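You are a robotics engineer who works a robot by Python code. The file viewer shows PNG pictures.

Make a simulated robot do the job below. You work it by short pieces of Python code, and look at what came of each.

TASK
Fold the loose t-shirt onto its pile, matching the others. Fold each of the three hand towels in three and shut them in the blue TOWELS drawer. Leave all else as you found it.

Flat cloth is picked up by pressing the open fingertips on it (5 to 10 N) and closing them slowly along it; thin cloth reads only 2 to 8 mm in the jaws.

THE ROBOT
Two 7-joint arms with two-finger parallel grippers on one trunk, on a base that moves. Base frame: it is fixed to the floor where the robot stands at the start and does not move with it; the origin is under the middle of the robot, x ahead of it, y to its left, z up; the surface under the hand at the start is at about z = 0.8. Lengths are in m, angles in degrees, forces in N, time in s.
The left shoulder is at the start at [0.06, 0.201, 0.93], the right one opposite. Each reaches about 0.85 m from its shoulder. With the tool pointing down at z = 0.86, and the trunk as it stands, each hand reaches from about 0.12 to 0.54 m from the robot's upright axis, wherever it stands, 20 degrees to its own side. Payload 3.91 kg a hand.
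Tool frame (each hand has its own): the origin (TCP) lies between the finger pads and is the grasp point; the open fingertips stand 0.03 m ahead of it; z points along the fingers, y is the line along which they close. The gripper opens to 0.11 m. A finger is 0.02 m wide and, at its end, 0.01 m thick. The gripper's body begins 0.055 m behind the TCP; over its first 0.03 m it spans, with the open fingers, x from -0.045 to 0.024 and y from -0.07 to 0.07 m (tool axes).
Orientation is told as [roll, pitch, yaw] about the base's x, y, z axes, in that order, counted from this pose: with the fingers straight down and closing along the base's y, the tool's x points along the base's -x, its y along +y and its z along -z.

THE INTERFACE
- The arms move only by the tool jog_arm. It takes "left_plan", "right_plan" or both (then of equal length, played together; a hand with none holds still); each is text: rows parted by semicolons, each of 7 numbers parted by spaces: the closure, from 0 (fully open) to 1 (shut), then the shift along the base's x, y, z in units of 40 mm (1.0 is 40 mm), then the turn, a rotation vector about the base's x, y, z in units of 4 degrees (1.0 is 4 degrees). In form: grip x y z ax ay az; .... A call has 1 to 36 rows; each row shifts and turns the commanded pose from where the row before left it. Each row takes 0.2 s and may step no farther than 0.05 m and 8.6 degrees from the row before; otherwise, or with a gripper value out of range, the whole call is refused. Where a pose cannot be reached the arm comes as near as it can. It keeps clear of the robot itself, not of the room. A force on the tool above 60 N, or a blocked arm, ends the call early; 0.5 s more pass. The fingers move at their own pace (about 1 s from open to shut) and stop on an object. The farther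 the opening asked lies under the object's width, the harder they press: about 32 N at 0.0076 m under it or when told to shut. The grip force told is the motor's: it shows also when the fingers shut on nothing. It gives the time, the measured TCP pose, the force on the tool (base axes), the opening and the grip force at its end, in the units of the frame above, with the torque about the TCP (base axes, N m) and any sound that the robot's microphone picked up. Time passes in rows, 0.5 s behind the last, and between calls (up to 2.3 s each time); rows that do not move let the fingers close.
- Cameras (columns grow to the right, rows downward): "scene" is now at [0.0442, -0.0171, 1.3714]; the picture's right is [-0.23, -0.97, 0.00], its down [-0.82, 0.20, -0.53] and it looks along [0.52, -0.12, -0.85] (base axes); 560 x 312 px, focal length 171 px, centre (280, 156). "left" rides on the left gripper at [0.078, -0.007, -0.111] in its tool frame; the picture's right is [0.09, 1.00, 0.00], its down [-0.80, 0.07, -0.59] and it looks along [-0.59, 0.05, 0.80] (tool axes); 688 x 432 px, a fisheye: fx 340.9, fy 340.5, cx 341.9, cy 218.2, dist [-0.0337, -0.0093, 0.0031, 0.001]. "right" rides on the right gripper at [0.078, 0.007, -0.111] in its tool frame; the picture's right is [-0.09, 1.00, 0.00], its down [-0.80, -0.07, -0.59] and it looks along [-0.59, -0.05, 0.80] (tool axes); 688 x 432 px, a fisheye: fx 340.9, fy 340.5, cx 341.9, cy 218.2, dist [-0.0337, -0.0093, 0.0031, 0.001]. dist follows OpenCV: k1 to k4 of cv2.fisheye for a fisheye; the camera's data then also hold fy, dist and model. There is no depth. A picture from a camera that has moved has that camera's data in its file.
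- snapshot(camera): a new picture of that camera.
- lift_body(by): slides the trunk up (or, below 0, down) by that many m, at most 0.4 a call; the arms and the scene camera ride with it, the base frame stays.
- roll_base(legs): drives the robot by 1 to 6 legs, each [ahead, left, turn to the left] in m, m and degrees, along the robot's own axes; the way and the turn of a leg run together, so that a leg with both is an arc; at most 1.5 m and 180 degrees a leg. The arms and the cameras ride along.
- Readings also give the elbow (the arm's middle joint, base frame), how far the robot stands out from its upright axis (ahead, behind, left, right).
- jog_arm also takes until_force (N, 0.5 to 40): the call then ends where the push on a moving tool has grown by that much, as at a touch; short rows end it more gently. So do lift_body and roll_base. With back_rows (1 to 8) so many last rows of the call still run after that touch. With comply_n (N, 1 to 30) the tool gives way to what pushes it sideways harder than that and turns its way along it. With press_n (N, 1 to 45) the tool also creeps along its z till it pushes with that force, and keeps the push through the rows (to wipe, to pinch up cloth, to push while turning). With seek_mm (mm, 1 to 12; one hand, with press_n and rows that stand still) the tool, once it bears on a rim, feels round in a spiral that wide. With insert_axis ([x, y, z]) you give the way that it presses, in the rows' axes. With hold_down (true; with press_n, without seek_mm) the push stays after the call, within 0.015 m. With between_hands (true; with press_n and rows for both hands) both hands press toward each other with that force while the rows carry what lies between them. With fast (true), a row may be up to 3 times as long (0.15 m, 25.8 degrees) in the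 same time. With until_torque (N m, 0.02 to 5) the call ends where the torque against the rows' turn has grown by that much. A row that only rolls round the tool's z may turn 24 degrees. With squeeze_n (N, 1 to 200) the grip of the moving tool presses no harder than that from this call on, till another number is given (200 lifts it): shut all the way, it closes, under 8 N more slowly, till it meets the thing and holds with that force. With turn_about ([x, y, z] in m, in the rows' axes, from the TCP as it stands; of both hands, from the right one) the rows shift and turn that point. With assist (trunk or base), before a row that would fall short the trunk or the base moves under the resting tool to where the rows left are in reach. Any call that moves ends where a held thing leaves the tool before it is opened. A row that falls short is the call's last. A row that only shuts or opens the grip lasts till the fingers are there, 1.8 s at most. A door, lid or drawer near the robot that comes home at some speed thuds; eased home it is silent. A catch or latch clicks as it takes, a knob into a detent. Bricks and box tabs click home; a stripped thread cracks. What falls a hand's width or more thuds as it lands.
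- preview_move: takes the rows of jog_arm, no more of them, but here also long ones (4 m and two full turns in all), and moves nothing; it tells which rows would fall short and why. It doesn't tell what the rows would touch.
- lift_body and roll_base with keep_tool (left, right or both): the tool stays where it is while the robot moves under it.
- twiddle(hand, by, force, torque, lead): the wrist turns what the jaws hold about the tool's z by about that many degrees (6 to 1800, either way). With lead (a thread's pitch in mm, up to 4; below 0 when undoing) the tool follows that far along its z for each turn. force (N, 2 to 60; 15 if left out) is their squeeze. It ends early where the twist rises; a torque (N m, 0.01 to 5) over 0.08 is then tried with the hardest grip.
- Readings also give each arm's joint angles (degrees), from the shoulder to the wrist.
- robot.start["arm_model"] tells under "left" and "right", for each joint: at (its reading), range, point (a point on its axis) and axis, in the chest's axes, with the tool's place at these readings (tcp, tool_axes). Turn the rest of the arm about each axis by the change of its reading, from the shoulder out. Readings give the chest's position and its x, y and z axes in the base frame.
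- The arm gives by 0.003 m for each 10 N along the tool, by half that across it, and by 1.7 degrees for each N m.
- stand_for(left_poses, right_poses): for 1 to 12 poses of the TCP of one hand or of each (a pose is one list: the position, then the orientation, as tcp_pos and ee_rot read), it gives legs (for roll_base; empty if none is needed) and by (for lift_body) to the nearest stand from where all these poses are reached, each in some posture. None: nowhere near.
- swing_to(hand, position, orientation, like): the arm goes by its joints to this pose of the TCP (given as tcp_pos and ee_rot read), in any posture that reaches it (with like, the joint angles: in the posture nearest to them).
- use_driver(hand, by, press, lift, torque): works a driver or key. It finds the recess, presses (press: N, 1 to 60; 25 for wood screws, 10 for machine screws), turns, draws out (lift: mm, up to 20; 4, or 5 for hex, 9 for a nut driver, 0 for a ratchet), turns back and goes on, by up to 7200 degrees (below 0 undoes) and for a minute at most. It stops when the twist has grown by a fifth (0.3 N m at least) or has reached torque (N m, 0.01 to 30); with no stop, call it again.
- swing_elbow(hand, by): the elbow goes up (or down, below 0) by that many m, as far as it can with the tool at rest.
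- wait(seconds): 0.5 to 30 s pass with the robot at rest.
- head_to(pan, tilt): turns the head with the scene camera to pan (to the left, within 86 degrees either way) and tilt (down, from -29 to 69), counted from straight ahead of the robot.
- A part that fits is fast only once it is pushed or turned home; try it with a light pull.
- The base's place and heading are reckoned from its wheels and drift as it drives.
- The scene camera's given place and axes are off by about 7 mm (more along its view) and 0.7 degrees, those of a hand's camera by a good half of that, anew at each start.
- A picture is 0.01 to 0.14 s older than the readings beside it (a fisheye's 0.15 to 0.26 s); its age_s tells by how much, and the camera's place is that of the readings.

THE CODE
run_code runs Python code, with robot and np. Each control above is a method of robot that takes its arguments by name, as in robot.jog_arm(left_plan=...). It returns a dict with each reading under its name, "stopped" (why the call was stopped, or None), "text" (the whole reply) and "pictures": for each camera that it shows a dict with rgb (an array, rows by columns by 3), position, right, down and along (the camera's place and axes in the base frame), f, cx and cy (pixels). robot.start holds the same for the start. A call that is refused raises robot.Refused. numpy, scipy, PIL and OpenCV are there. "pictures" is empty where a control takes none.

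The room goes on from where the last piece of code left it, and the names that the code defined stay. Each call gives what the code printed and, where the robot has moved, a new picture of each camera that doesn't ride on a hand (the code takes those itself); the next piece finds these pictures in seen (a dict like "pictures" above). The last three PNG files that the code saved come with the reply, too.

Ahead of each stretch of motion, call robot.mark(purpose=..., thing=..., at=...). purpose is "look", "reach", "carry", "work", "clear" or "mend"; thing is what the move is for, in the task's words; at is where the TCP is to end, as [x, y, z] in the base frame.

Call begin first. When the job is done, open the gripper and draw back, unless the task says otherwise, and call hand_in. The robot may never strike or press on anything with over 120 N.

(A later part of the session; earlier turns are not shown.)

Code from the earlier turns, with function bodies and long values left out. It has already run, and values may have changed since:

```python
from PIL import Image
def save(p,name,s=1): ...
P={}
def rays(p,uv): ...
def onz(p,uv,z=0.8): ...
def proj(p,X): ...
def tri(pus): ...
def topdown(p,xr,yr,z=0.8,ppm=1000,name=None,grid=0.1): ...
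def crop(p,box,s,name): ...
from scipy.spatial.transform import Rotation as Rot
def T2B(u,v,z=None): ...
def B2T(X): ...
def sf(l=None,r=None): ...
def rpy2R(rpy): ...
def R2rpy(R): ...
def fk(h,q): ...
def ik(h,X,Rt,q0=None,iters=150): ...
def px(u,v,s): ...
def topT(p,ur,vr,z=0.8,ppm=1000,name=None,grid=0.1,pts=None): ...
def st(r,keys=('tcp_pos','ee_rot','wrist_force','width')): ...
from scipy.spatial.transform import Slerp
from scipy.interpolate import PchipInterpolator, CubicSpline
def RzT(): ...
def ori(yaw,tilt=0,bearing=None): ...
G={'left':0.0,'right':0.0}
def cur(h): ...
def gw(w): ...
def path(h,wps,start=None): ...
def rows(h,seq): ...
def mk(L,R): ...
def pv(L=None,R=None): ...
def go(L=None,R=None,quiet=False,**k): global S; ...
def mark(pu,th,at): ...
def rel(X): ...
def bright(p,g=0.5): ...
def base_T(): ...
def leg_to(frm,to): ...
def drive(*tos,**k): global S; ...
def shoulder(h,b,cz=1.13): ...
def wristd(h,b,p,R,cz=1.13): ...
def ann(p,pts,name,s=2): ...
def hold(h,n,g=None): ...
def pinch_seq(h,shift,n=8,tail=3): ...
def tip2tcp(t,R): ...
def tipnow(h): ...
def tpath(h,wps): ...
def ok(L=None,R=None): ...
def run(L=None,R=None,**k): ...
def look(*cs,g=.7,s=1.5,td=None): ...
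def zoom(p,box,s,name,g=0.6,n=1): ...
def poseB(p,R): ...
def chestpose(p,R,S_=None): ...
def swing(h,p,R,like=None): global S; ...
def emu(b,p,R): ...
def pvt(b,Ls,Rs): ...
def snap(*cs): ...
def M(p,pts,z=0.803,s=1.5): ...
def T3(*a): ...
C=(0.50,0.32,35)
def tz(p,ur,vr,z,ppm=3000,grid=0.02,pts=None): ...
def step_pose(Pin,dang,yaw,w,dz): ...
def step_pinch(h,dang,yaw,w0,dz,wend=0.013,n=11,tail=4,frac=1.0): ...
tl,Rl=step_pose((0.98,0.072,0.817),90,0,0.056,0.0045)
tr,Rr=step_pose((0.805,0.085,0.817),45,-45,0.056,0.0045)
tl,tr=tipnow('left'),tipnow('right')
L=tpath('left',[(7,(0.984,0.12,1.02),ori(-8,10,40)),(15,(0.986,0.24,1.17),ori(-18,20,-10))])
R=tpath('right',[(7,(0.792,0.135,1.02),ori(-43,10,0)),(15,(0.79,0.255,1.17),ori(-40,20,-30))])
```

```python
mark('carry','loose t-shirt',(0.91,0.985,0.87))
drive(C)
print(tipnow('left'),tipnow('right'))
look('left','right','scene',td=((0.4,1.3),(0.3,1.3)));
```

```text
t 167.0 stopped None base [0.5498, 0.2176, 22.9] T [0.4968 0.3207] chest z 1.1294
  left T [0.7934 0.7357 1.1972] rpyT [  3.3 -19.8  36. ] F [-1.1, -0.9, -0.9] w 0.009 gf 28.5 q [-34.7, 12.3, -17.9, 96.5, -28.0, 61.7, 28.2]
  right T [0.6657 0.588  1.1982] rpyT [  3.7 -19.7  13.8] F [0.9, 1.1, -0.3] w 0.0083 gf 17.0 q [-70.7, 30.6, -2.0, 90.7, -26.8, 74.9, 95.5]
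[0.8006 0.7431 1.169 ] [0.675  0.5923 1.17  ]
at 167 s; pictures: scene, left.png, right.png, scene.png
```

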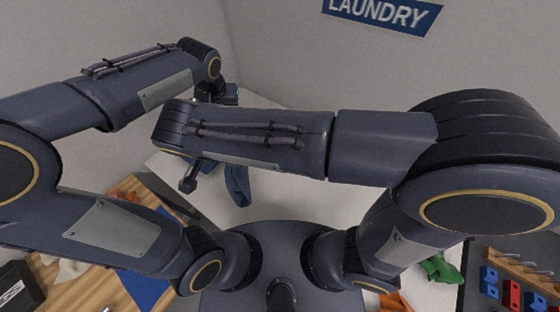

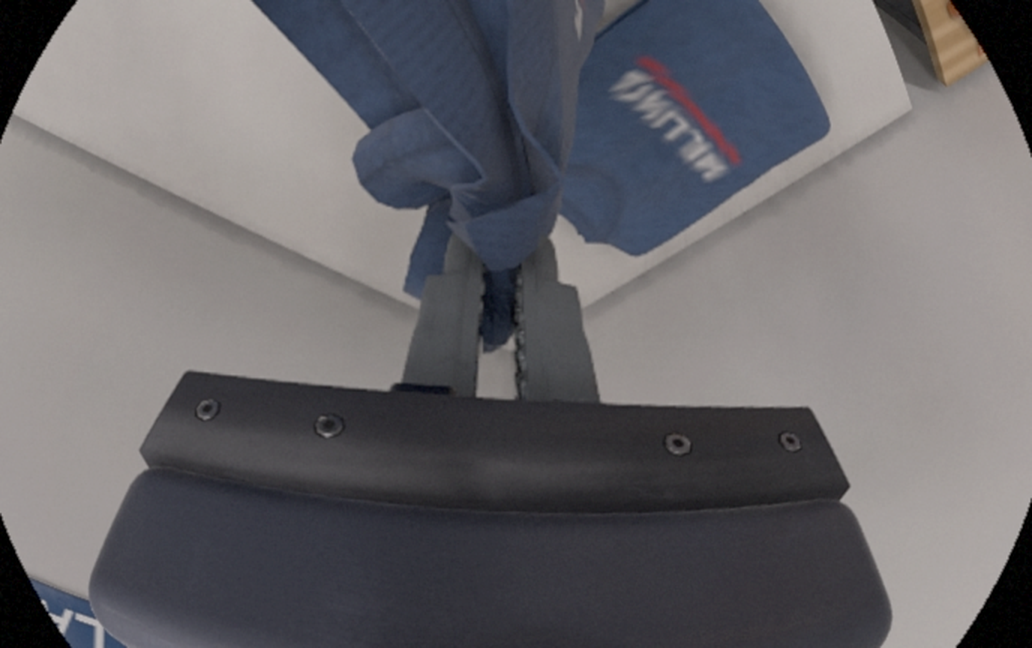

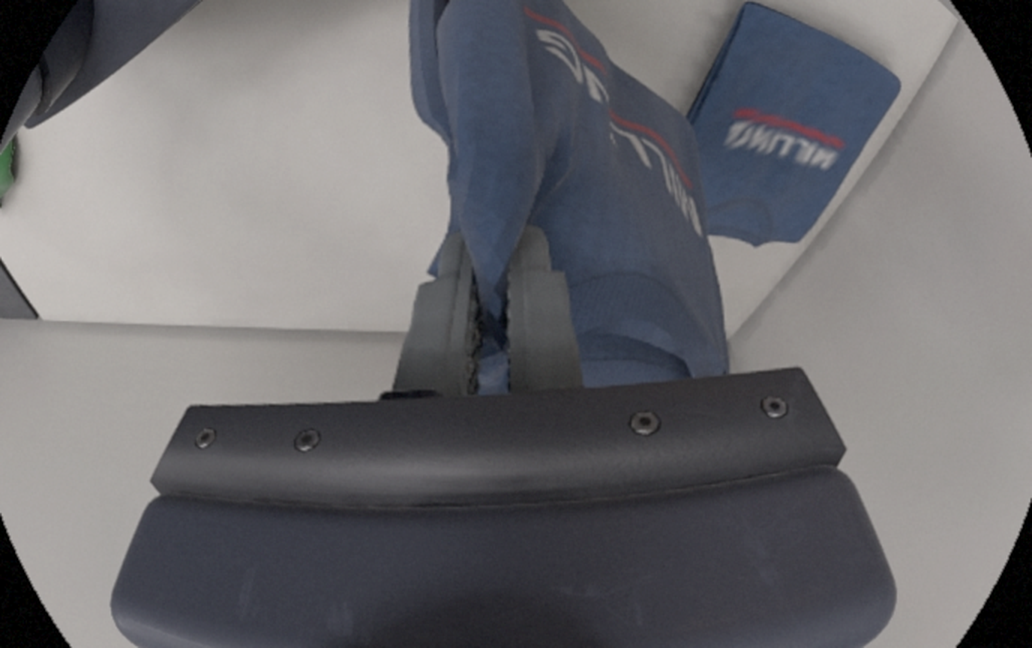

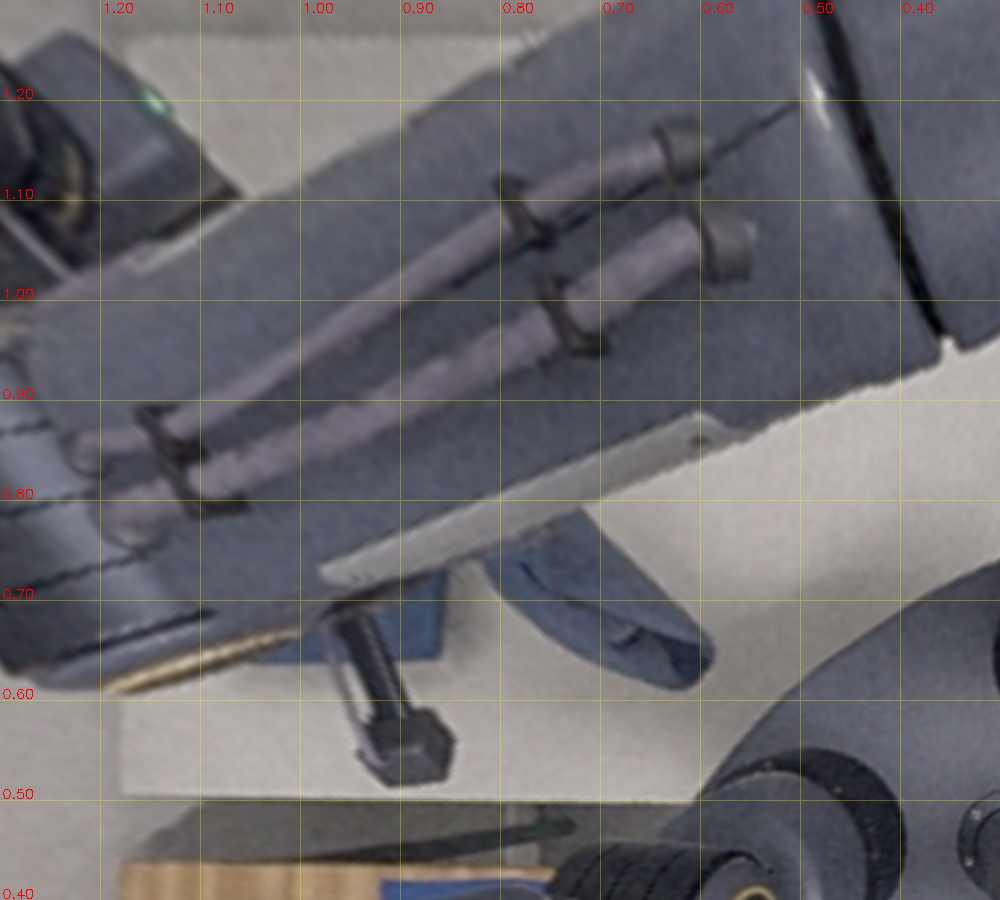

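```python
l,r_=P['left_'],P['right_']
print('bar L',T3((l,(738,163),1.5),(r_,(843,144),1.5)),'bar R',T3((l,(641,60),1.5),(r_,(735,111),1.5)))
print('near left',T3((l,(829,130),1.5),(r_,(899,86),1.5)),'far left',T3((l,(637,255),1.5),(r_,(800,241),1.5)))
a=topT(bright(l,.7),(0.55,1.05),(0.75,1.22),z=0.826,ppm=1400,grid=0.05)
b_=topT(bright(r_,.7),(0.55,1.05),(0.75,1.22),z=0.826,ppm=1400,grid=0.05)
Image.fromarray(np.hstack([a,b_])).save('td.png')
```

```text
bar L (array([0.7802, 1.1182, 0.7984]), array([0.0006, 0.0006])) bar R (array([0.7835, 0.9193, 0.8008]), array([0.0006, 0.0006]))
near left (array([0.652 , 1.1369, 0.8154]), array([0.0013, 0.0013])) far left (array([0.9872, 1.1755, 0.788 ]), array([0.0018, 0.0018]))
at 167 s; pictures: td.png
```

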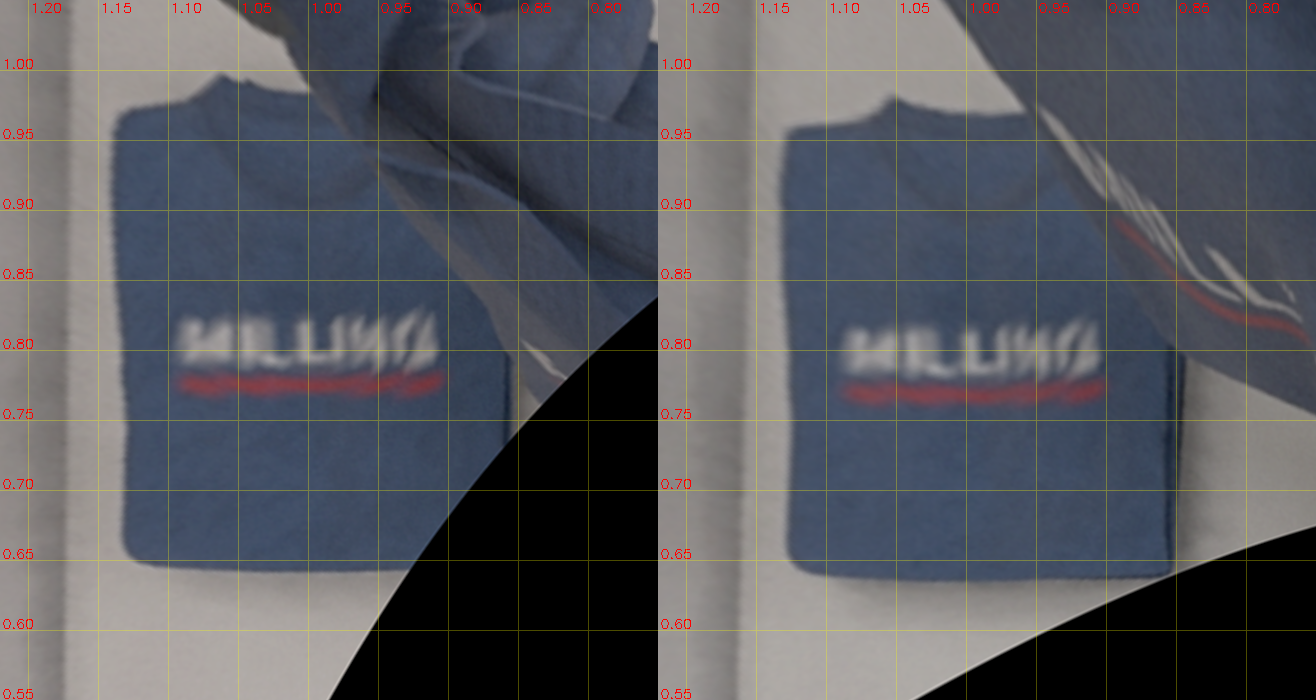

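```python
def pair(wps,half=0.098,skew=0.006):
    """wps: (row, mid u,v,z, direction right->left in deg, Rl, Rr)"""
    tl,tr=tipnow('left'),tipnow('right'); m=(tl+tr)/2; d=tl-tr; a0=np.degrees(np.arctan2(d[1],d[0])); h0=np.hypot(d[0],d[1])/2
    ts=[0]+[w[0] for w in wps]; V=np.array([[*m,a0,h0]]+[[*w[1],w[2],(w[5] if len(w)>5 else half)] for w in wps]); t=np.arange(1,ts[-1]+1)
    V=PchipInterpolator(ts,V)(t) if len(ts)>2 else np.array([np.interp(t,ts,V[:,k]) for k in range(5)]).T
    out=[]
    for h,s,k in (('left',1,3),('right',-1,4)):
        Rs=[cur(h)[1]]
        for w in wps: Rs.append(Rs[-1] if w[k] is None else w[k])
        RR=Slerp(ts,Rot.from_matrix(np.array(Rs)))(t).as_matrix()
        out.append([(tip2tcp(v[:3]+s*v[4]*np.array([np.cos(np.radians(v[3])),np.sin(np.radians(v[3])),0]),R),R,G[h]) for v,R in zip(V,RR)])
    return out
W=[(10,(0.70,0.86,1.17),72,ori(55,35),ori(35,36)),(20,(0.642,1.003,1.135),87,ori(68,48),ori(55,50))]
W2=[(24,(0.648,1.003,1.10),87,None,None),(31,(0.748,1.003,1.03),87,None,None),(38,(0.84,1.003,0.937),87,ori(70,44),ori(52,45)),(45,(0.909,1.003,0.848),87,ori(70,42),ori(50,42))]
L,R=pair(W+W2)
print(robot.preview_move(**mk(L[1::2],R[1::2]))['text'])
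```

```text
every row is in reach
at 168 s; pictures: scene
```

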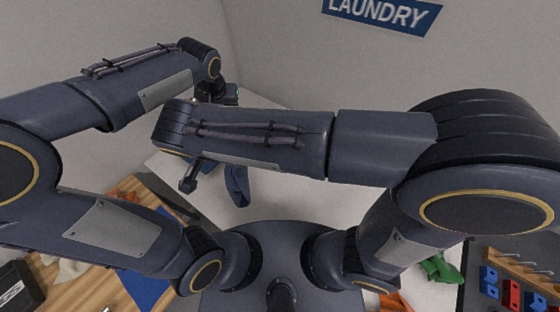

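```python
L,R=pair(W); run(L,R)
S=robot.head_to(pan=25,tilt=52)
look('left','right','scene');
```

```text
t 173.6 stopped None base [0.5499, 0.2176, 22.9] T [0.4969 0.3207] chest z 1.13
  left T [0.6384 1.0803 1.1546] rpyT [  0.  -48.2  67.8] F [-0.8, -1.2, -0.5] w 0.0086 gf 27.5 q [25.7, 16.7, -4.1, 88.2, -41.6, 19.7, 29.5]
  right T [0.624  0.8874 1.1536] rpyT [ -0.1 -49.9  55.2] F [0.4, 1.4, -0.4] w 0.0081 gf 15.9 q [-71.0, 72.8, -3.8, 43.7, -48.8, 54.2, 67.1]
  >> ["left joints allow a turn about the tool's z of: [220.0, -190.0]", "right joints allow a turn about the tool's z of: [110.0, -190.0]"]
at 175 s; pictures: scene, left.png, right.png, scene.png
```

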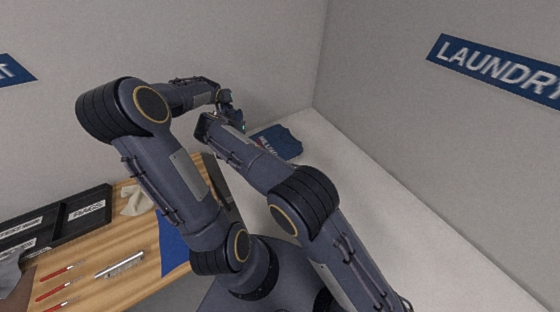

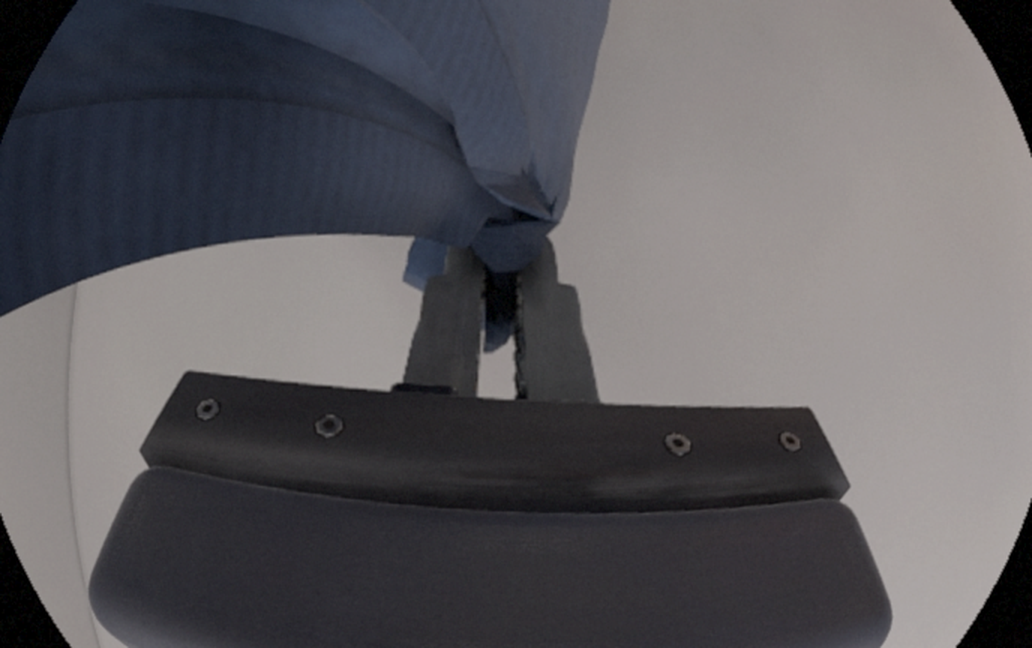

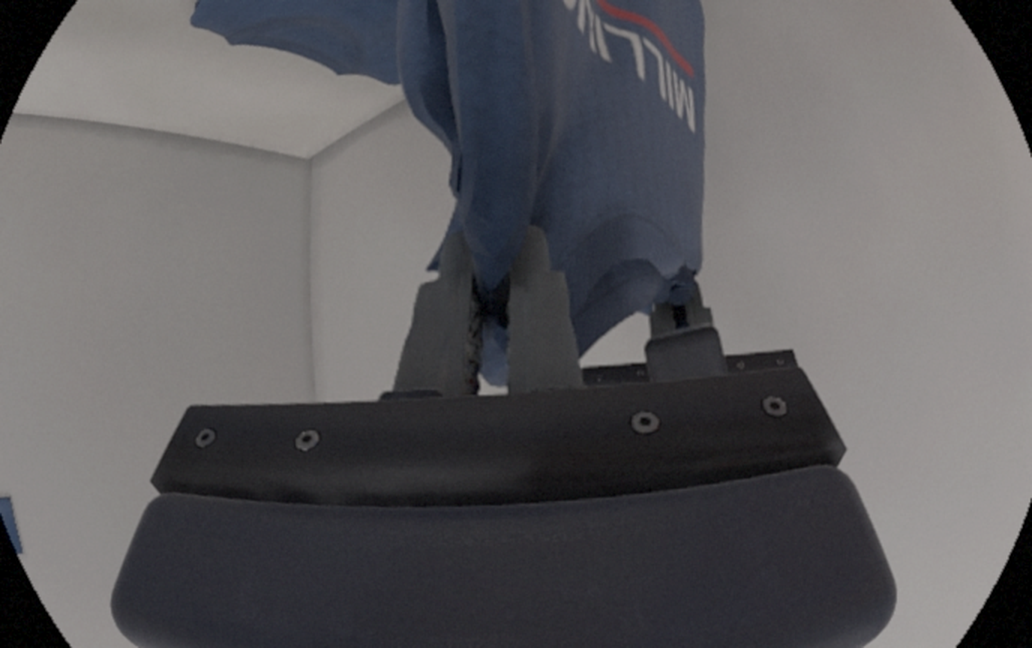

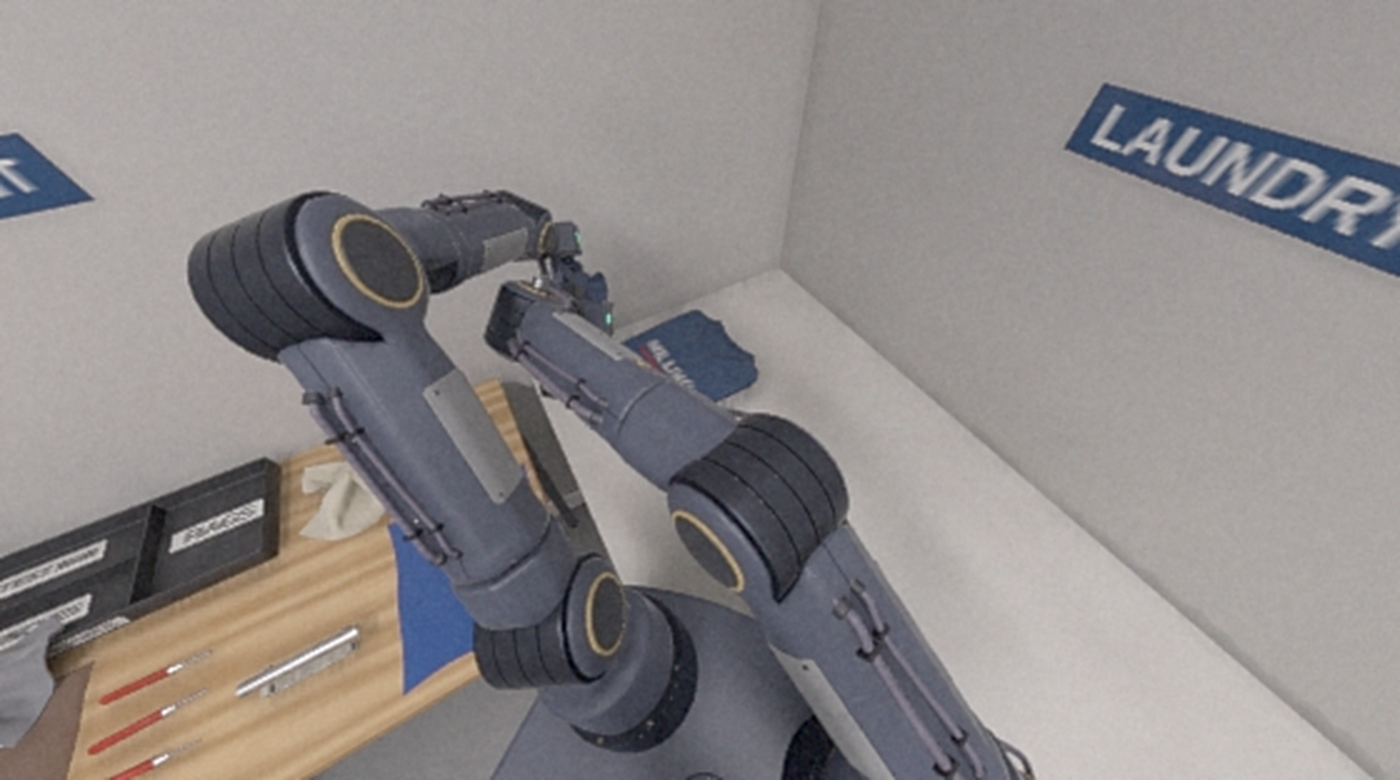

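```python
L,R=pair([(3,(0.648,1.003,1.10),87,None,None),(10,(0.748,1.003,1.03),87,None,None),(16,(0.835,1.003,0.942),87,ori(70,44),ori(52,45))])
run(L,R)
look('right','scene',td=((0.45,1.2),(0.55,1.3),0.83));
```

```text
t 179.2 stopped None base [0.5499, 0.2176, 22.9] T [0.4969 0.3207] chest z 1.1294
  left T [0.8341 1.0815 0.9643] rpyT [  0.  -44.1  70. ] F [-0.4, -0.5, -0.7] w 0.0086 gf 27.5 q [5.2, 56.3, -22.0, 65.6, -51.8, 17.9, 63.7]
  right T [0.817  0.8881 0.9638] rpyT [  0.2 -45.   51.8] F [0.3, 1.5, 0.2] w 0.0079 gf 15.6 q [-51.7, 83.1, -9.4, 50.6, -52.8, 31.2, 69.6]
  >> ["left joints allow a turn about the tool's z of: [240.0, -170.0]", "right joints allow a turn about the tool's z of: [120.0, -190.0]"]
at 179 s; pictures: scene, right.png, scene.png
```

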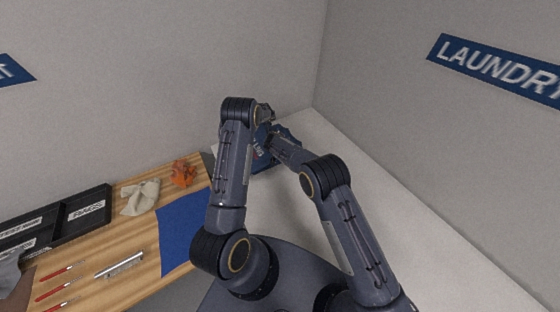

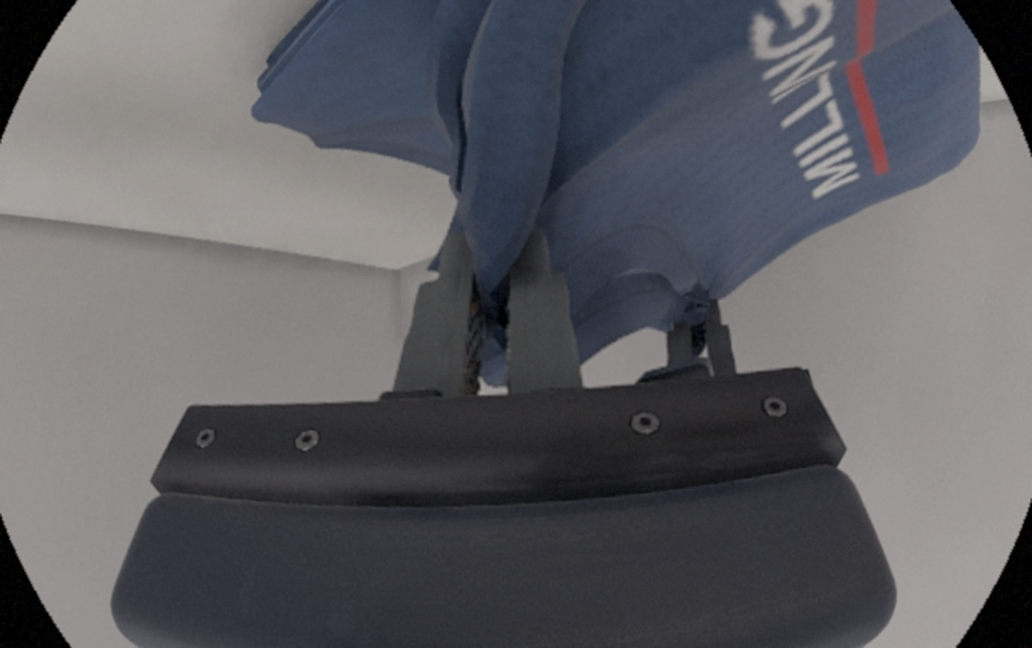

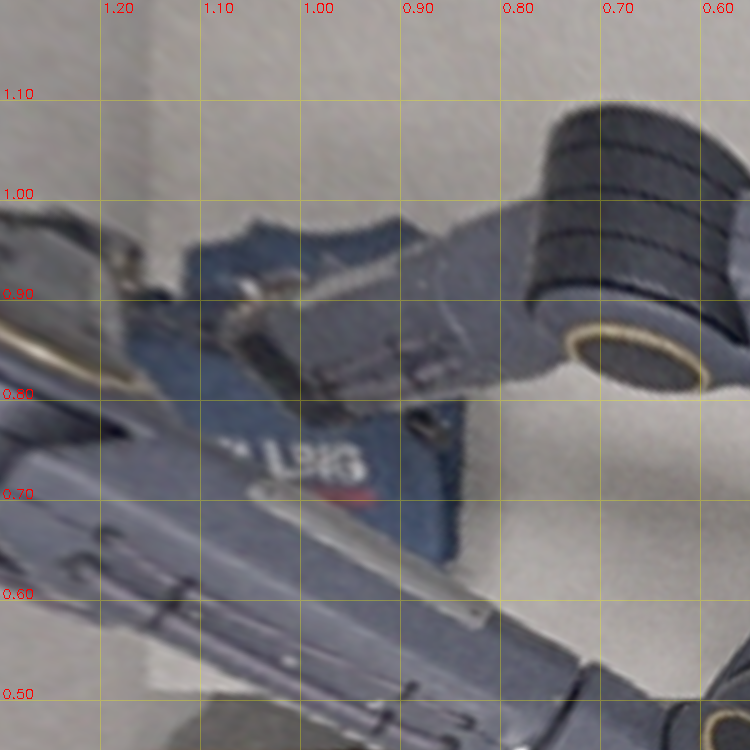

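```python
L,R=pair([(5,(0.89,1.002,0.89),87,ori(70,42),ori(50,42)),(9,(0.916,1.002,0.853),87,None,None)])
run(L,R)
look('left','right','scene',td=((0.45,1.2),(0.55,1.3),0.84));
```

```text
t 181.8 stopped None base [0.5498, 0.2176, 22.9] T [0.4968 0.3207] chest z 1.1296
  left T [0.9129 1.0814 0.879 ] rpyT [  0.2 -42.1  70.2] F [-2.9, 0.3, 7.0] w 0.0085 gf 26.6 q [8.9, 76.8, -15.0, 38.7, -46.7, 28.1, 58.2]
  right T [0.8967 0.8893 0.8784] rpyT [  0.2 -42.4  50.2] F [-1.3, 1.5, 5.6] w 0.0081 gf 16.4 q [-40.0, 95.5, -6.3, 35.2, -50.4, 30.4, 58.7]
  >> ["left joints allow a turn about the tool's z of: [230.0, -150.0]", "right joints allow a turn about the tool's z of: [120.0, -190.0]"]
at 182 s; pictures: scene, left.png, right.png, scene.png
```

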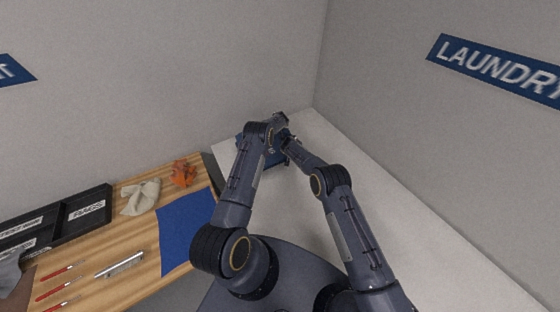

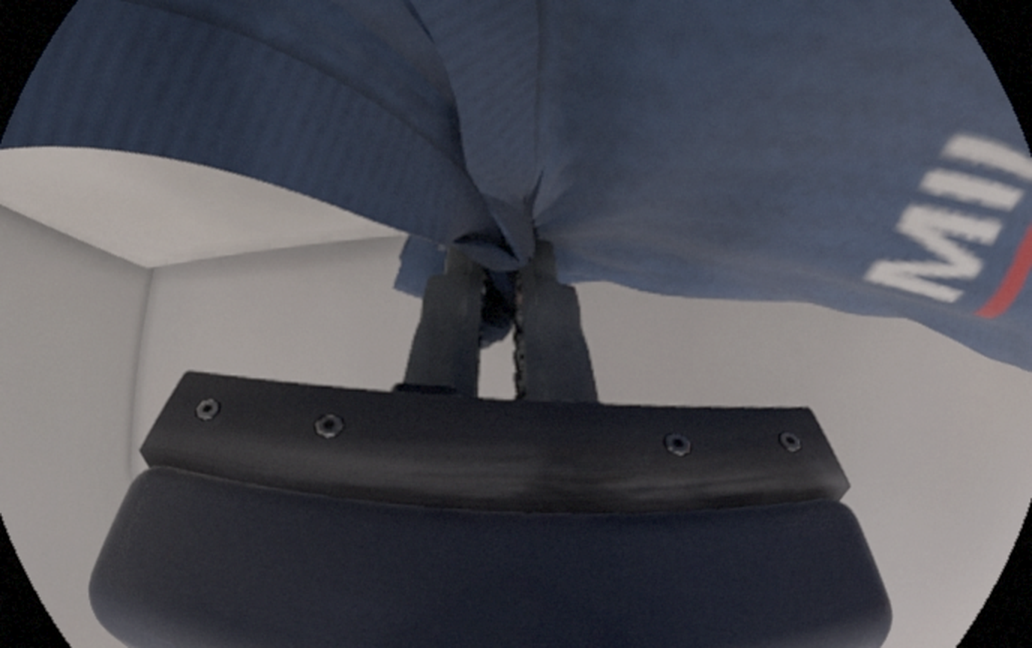

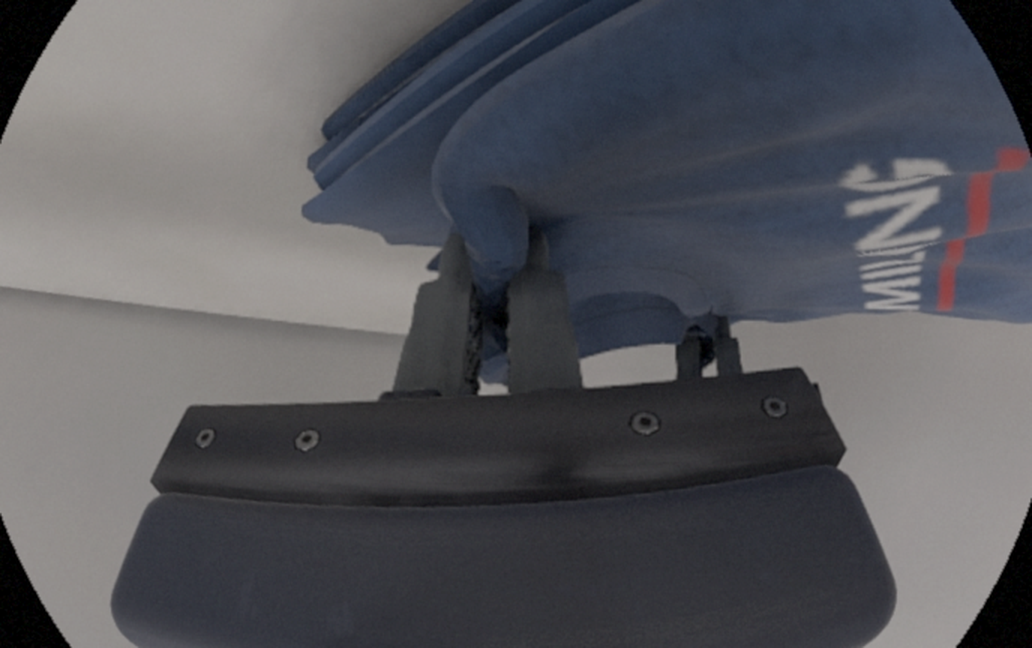

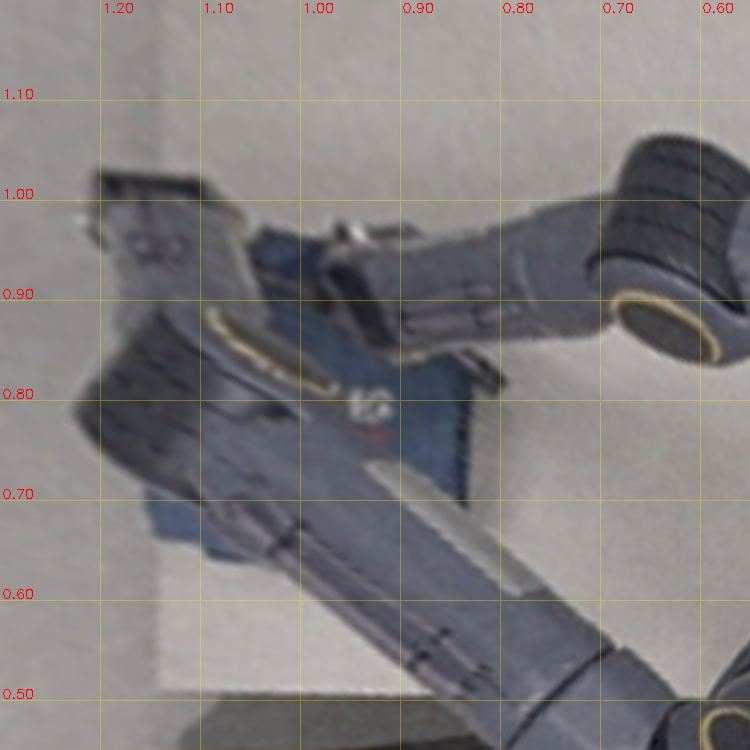

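```python
def spread(h,dang,w1,n=8,th=5,lift=0.0):
    p,R=cur(h); w0=S[h+'_width']; t=p+0.03*R[:,2]; d=np.array([np.cos(np.radians(dang)),np.sin(np.radians(dang)),0]) # outward
    Pin=t-d*w0/2; out=[]
    for i in range(1,n+3):
        wc=w0+(w1-w0)*min(1,i/n); wa=w0+(w1-w0)*min(1,max(0,i-1)/n); a=np.radians(th)*min(1,i/3)
        Q=Rot.from_rotvec(a*np.cross([0,0,1],d)).as_matrix()
        out.append((tip2tcp(Pin+Q@d*wa/2+[0,0,lift*min(1,i/3)],Q@R),Q@R,gw(wc)))
    return out
mark('clear','loose t-shirt',(0.85,0.92,1.0))
L=spread('left',-20,0.058,lift=0.0005);R=spread('right',-40,0.058)
run(L,R)
look('left','right');
```

```text
t 185.2 stopped None base [0.5498, 0.2176, 22.9] T [0.4968 0.3207] chest z 1.1294
  left T [0.9373 1.0738 0.8736] rpyT [  7.4 -41.7  65.4] F [-2.3, 0.7, 4.1] w 0.0583 gf 0.6 q [7.4, 83.5, -14.6, 26.8, -46.2, 37.6, 54.0]
  right T [0.9174 0.8719 0.8739] rpyT [  6.5 -41.8  45.6] F [-0.5, 1.1, 1.6] w 0.0581 gf 0.6 q [-37.2, 91.3, -7.2, 43.2, -50.2, 22.7, 61.0]
  >> ["left joints allow a turn about the tool's z of: [230.0, -130.0]", "right joints allow a turn about the tool's z of: [110.0, -200.0]"]
at 185 s; pictures: scene, left.png, right.png
```

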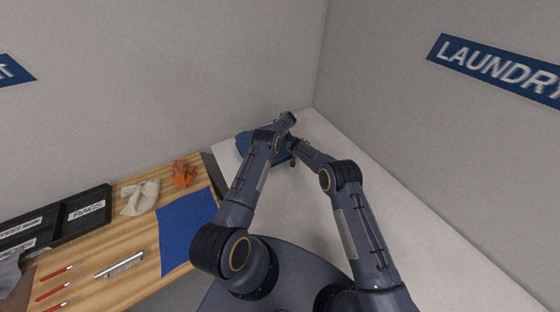

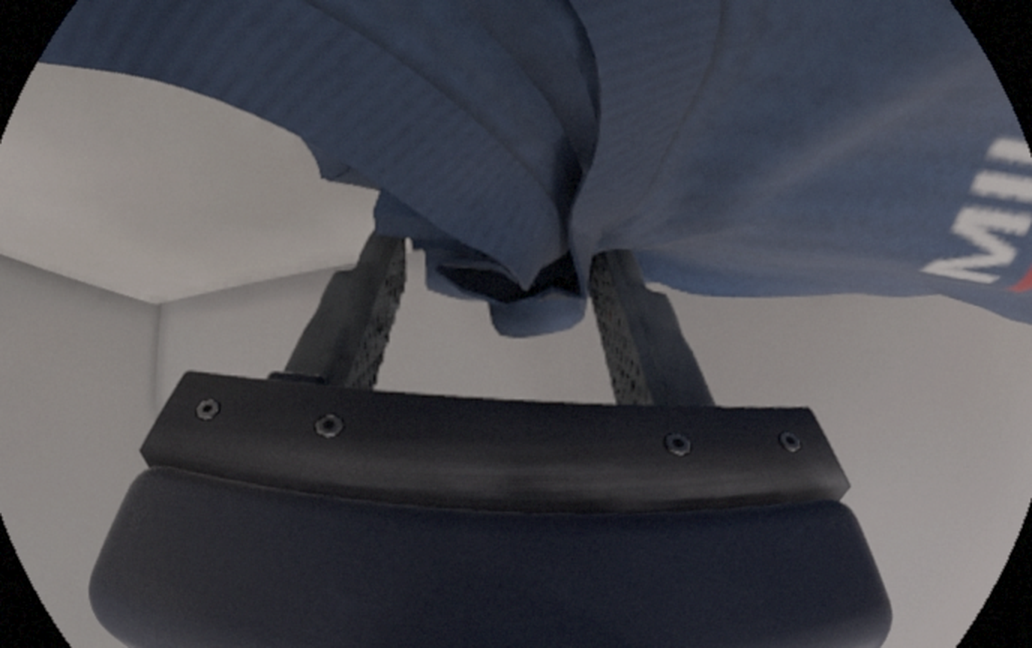

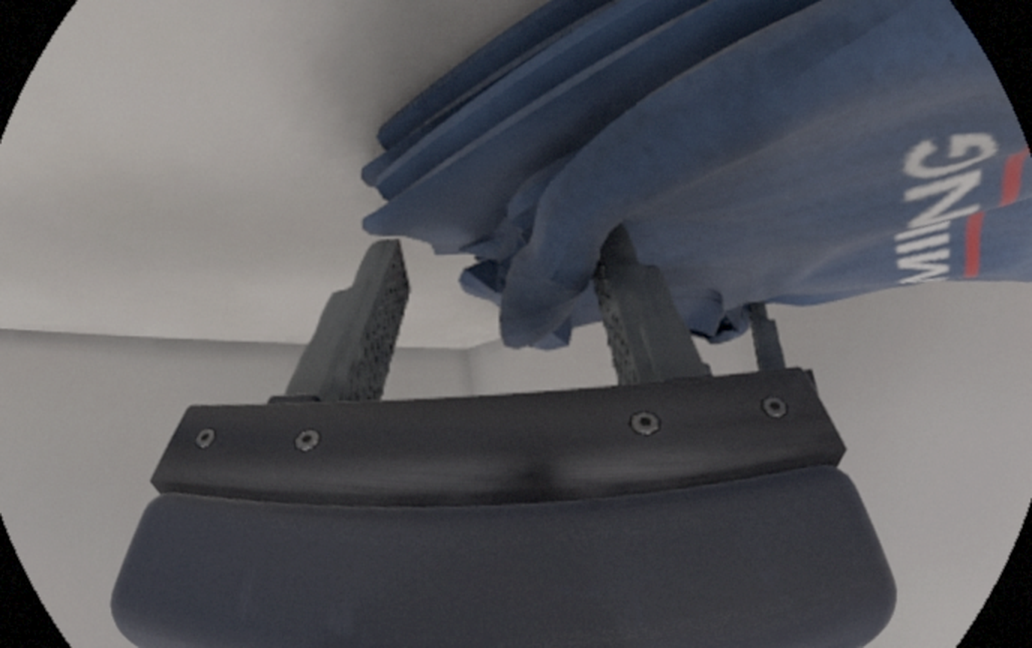

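```python
tl,tr=tipnow('left'),tipnow('right')
L=tpath('left',[(4,tl+[-0.008,-0.02,0.05]),(16,(0.80,0.93,1.05),ori(55,12))])
R=tpath('right',[(4,tr+[-0.012,-0.018,0.05]),(16,(0.90,0.62,1.02),ori(65,20))])
run(L,R)
look('left','right','scene',td=((0.45,1.2),(0.55,1.3),0.85));
```

```text
t 189.4 stopped None base [0.5499, 0.2176, 22.9] T [0.4969 0.3207] chest z 1.1292
  left T [0.7964 0.9231 1.0785] rpyT [ -0.2 -11.9  55.4] F [-0.4, 0.2, -0.3] w 0.058 gf 0.0 q [10.4, 33.6, 5.3, 75.0, -29.6, 59.9, 25.6]
  right T [0.8961 0.6102 1.0478] rpyT [  0.  -20.2  65. ] F [0.1, 0.0, 0.6] w 0.058 gf 0.1 q [-20.3, 38.5, 13.3, 98.4, -40.2, 40.0, 26.2]
  >> ["left joints allow a turn about the tool's z of: [210.0, -200.0]", "right joints allow a turn about the tool's z of: [220.0, -210.0]"]
at 189 s; pictures: scene, left.png, right.png, scene.png
```

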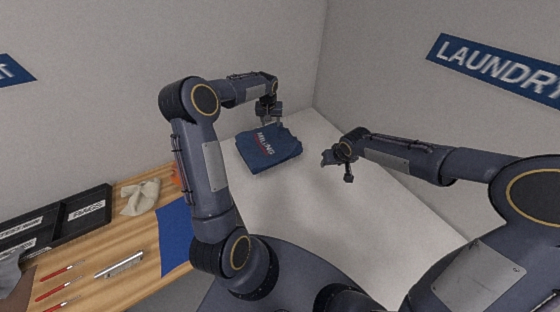

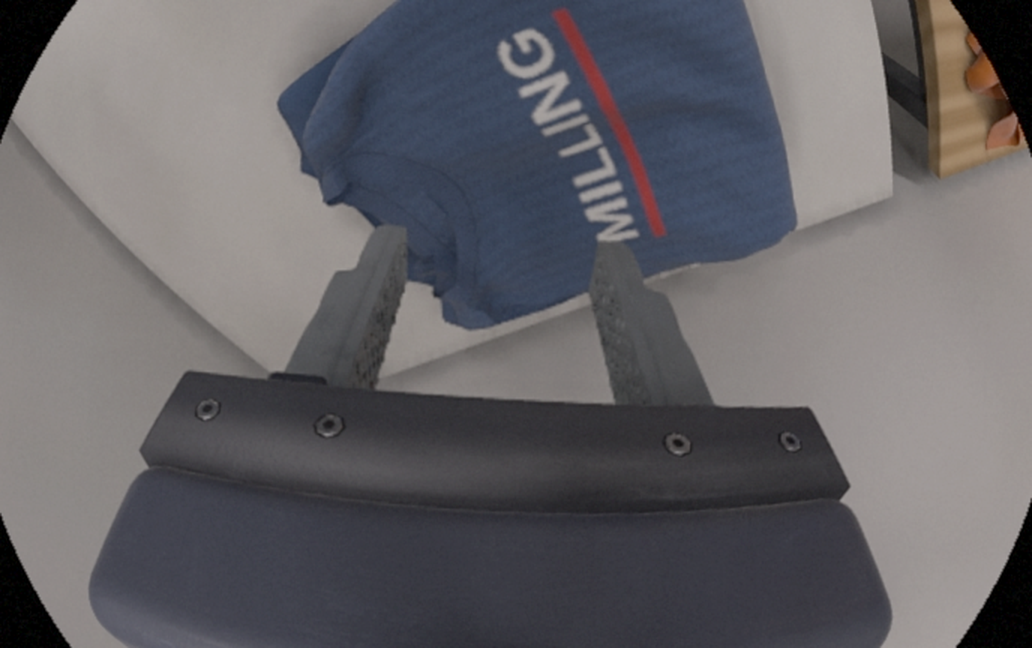

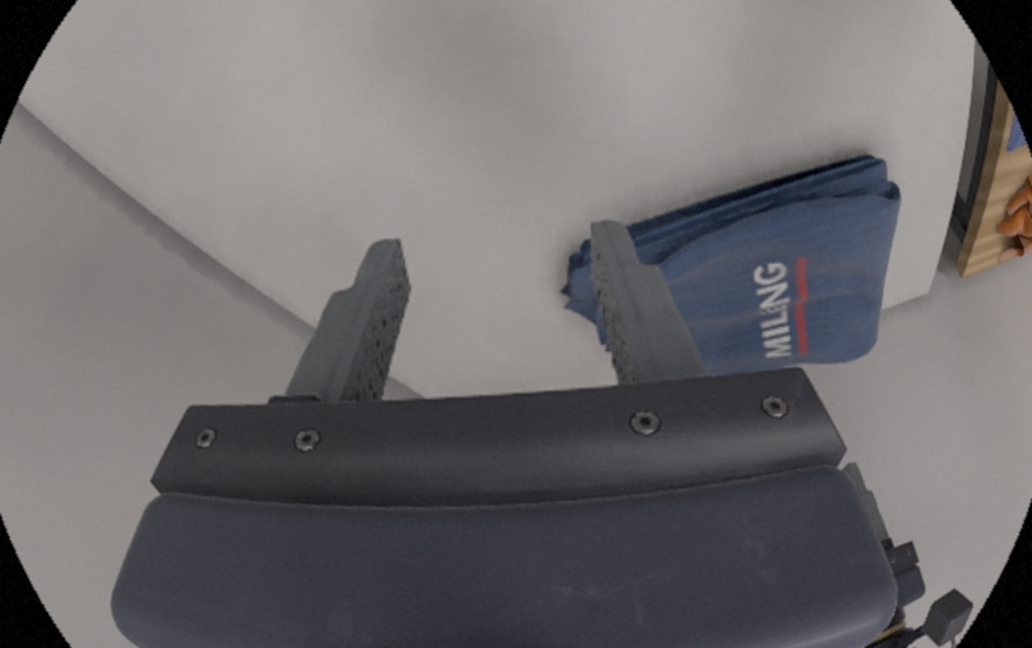

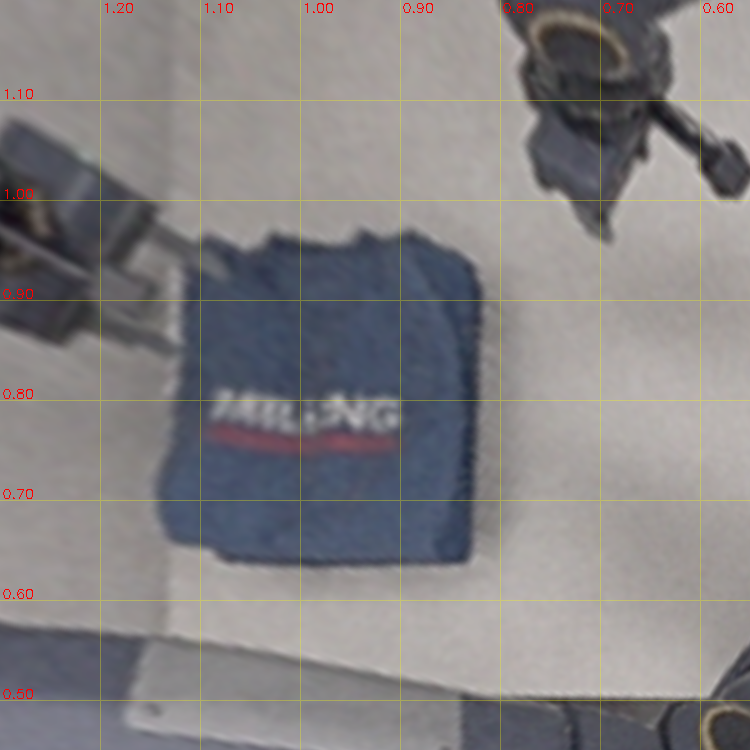

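```python
l,r_=P['left_'],P['right_']; P['leftC'],P['rightC']=l,r_
zoom(l,(170,0,550,230),3.6,'c1.png',g=.8); zoom(r_,(365,90,615,255),5.5,'c2.png',g=.8)
print('bar M',T3((l,(659,236),1.5),(r_,(804,353),1.5)),'bar G',T3((l,(560,10),1.5),(r_,(802,257),1.5)))
topT(bright(l,.7),(0.58,1.05),(0.78,1.2),z=0.865,ppm=2000,grid=0.05,name='td.png');
```

```text
bar M (array([0.763 , 1.09  , 0.8706]), array([0.0027, 0.0027])) bar G (array([0.7554, 0.907 , 0.8615]), array([0.0006, 0.0006]))
at 189 s; pictures: c1.png, c2.png, td.png
```

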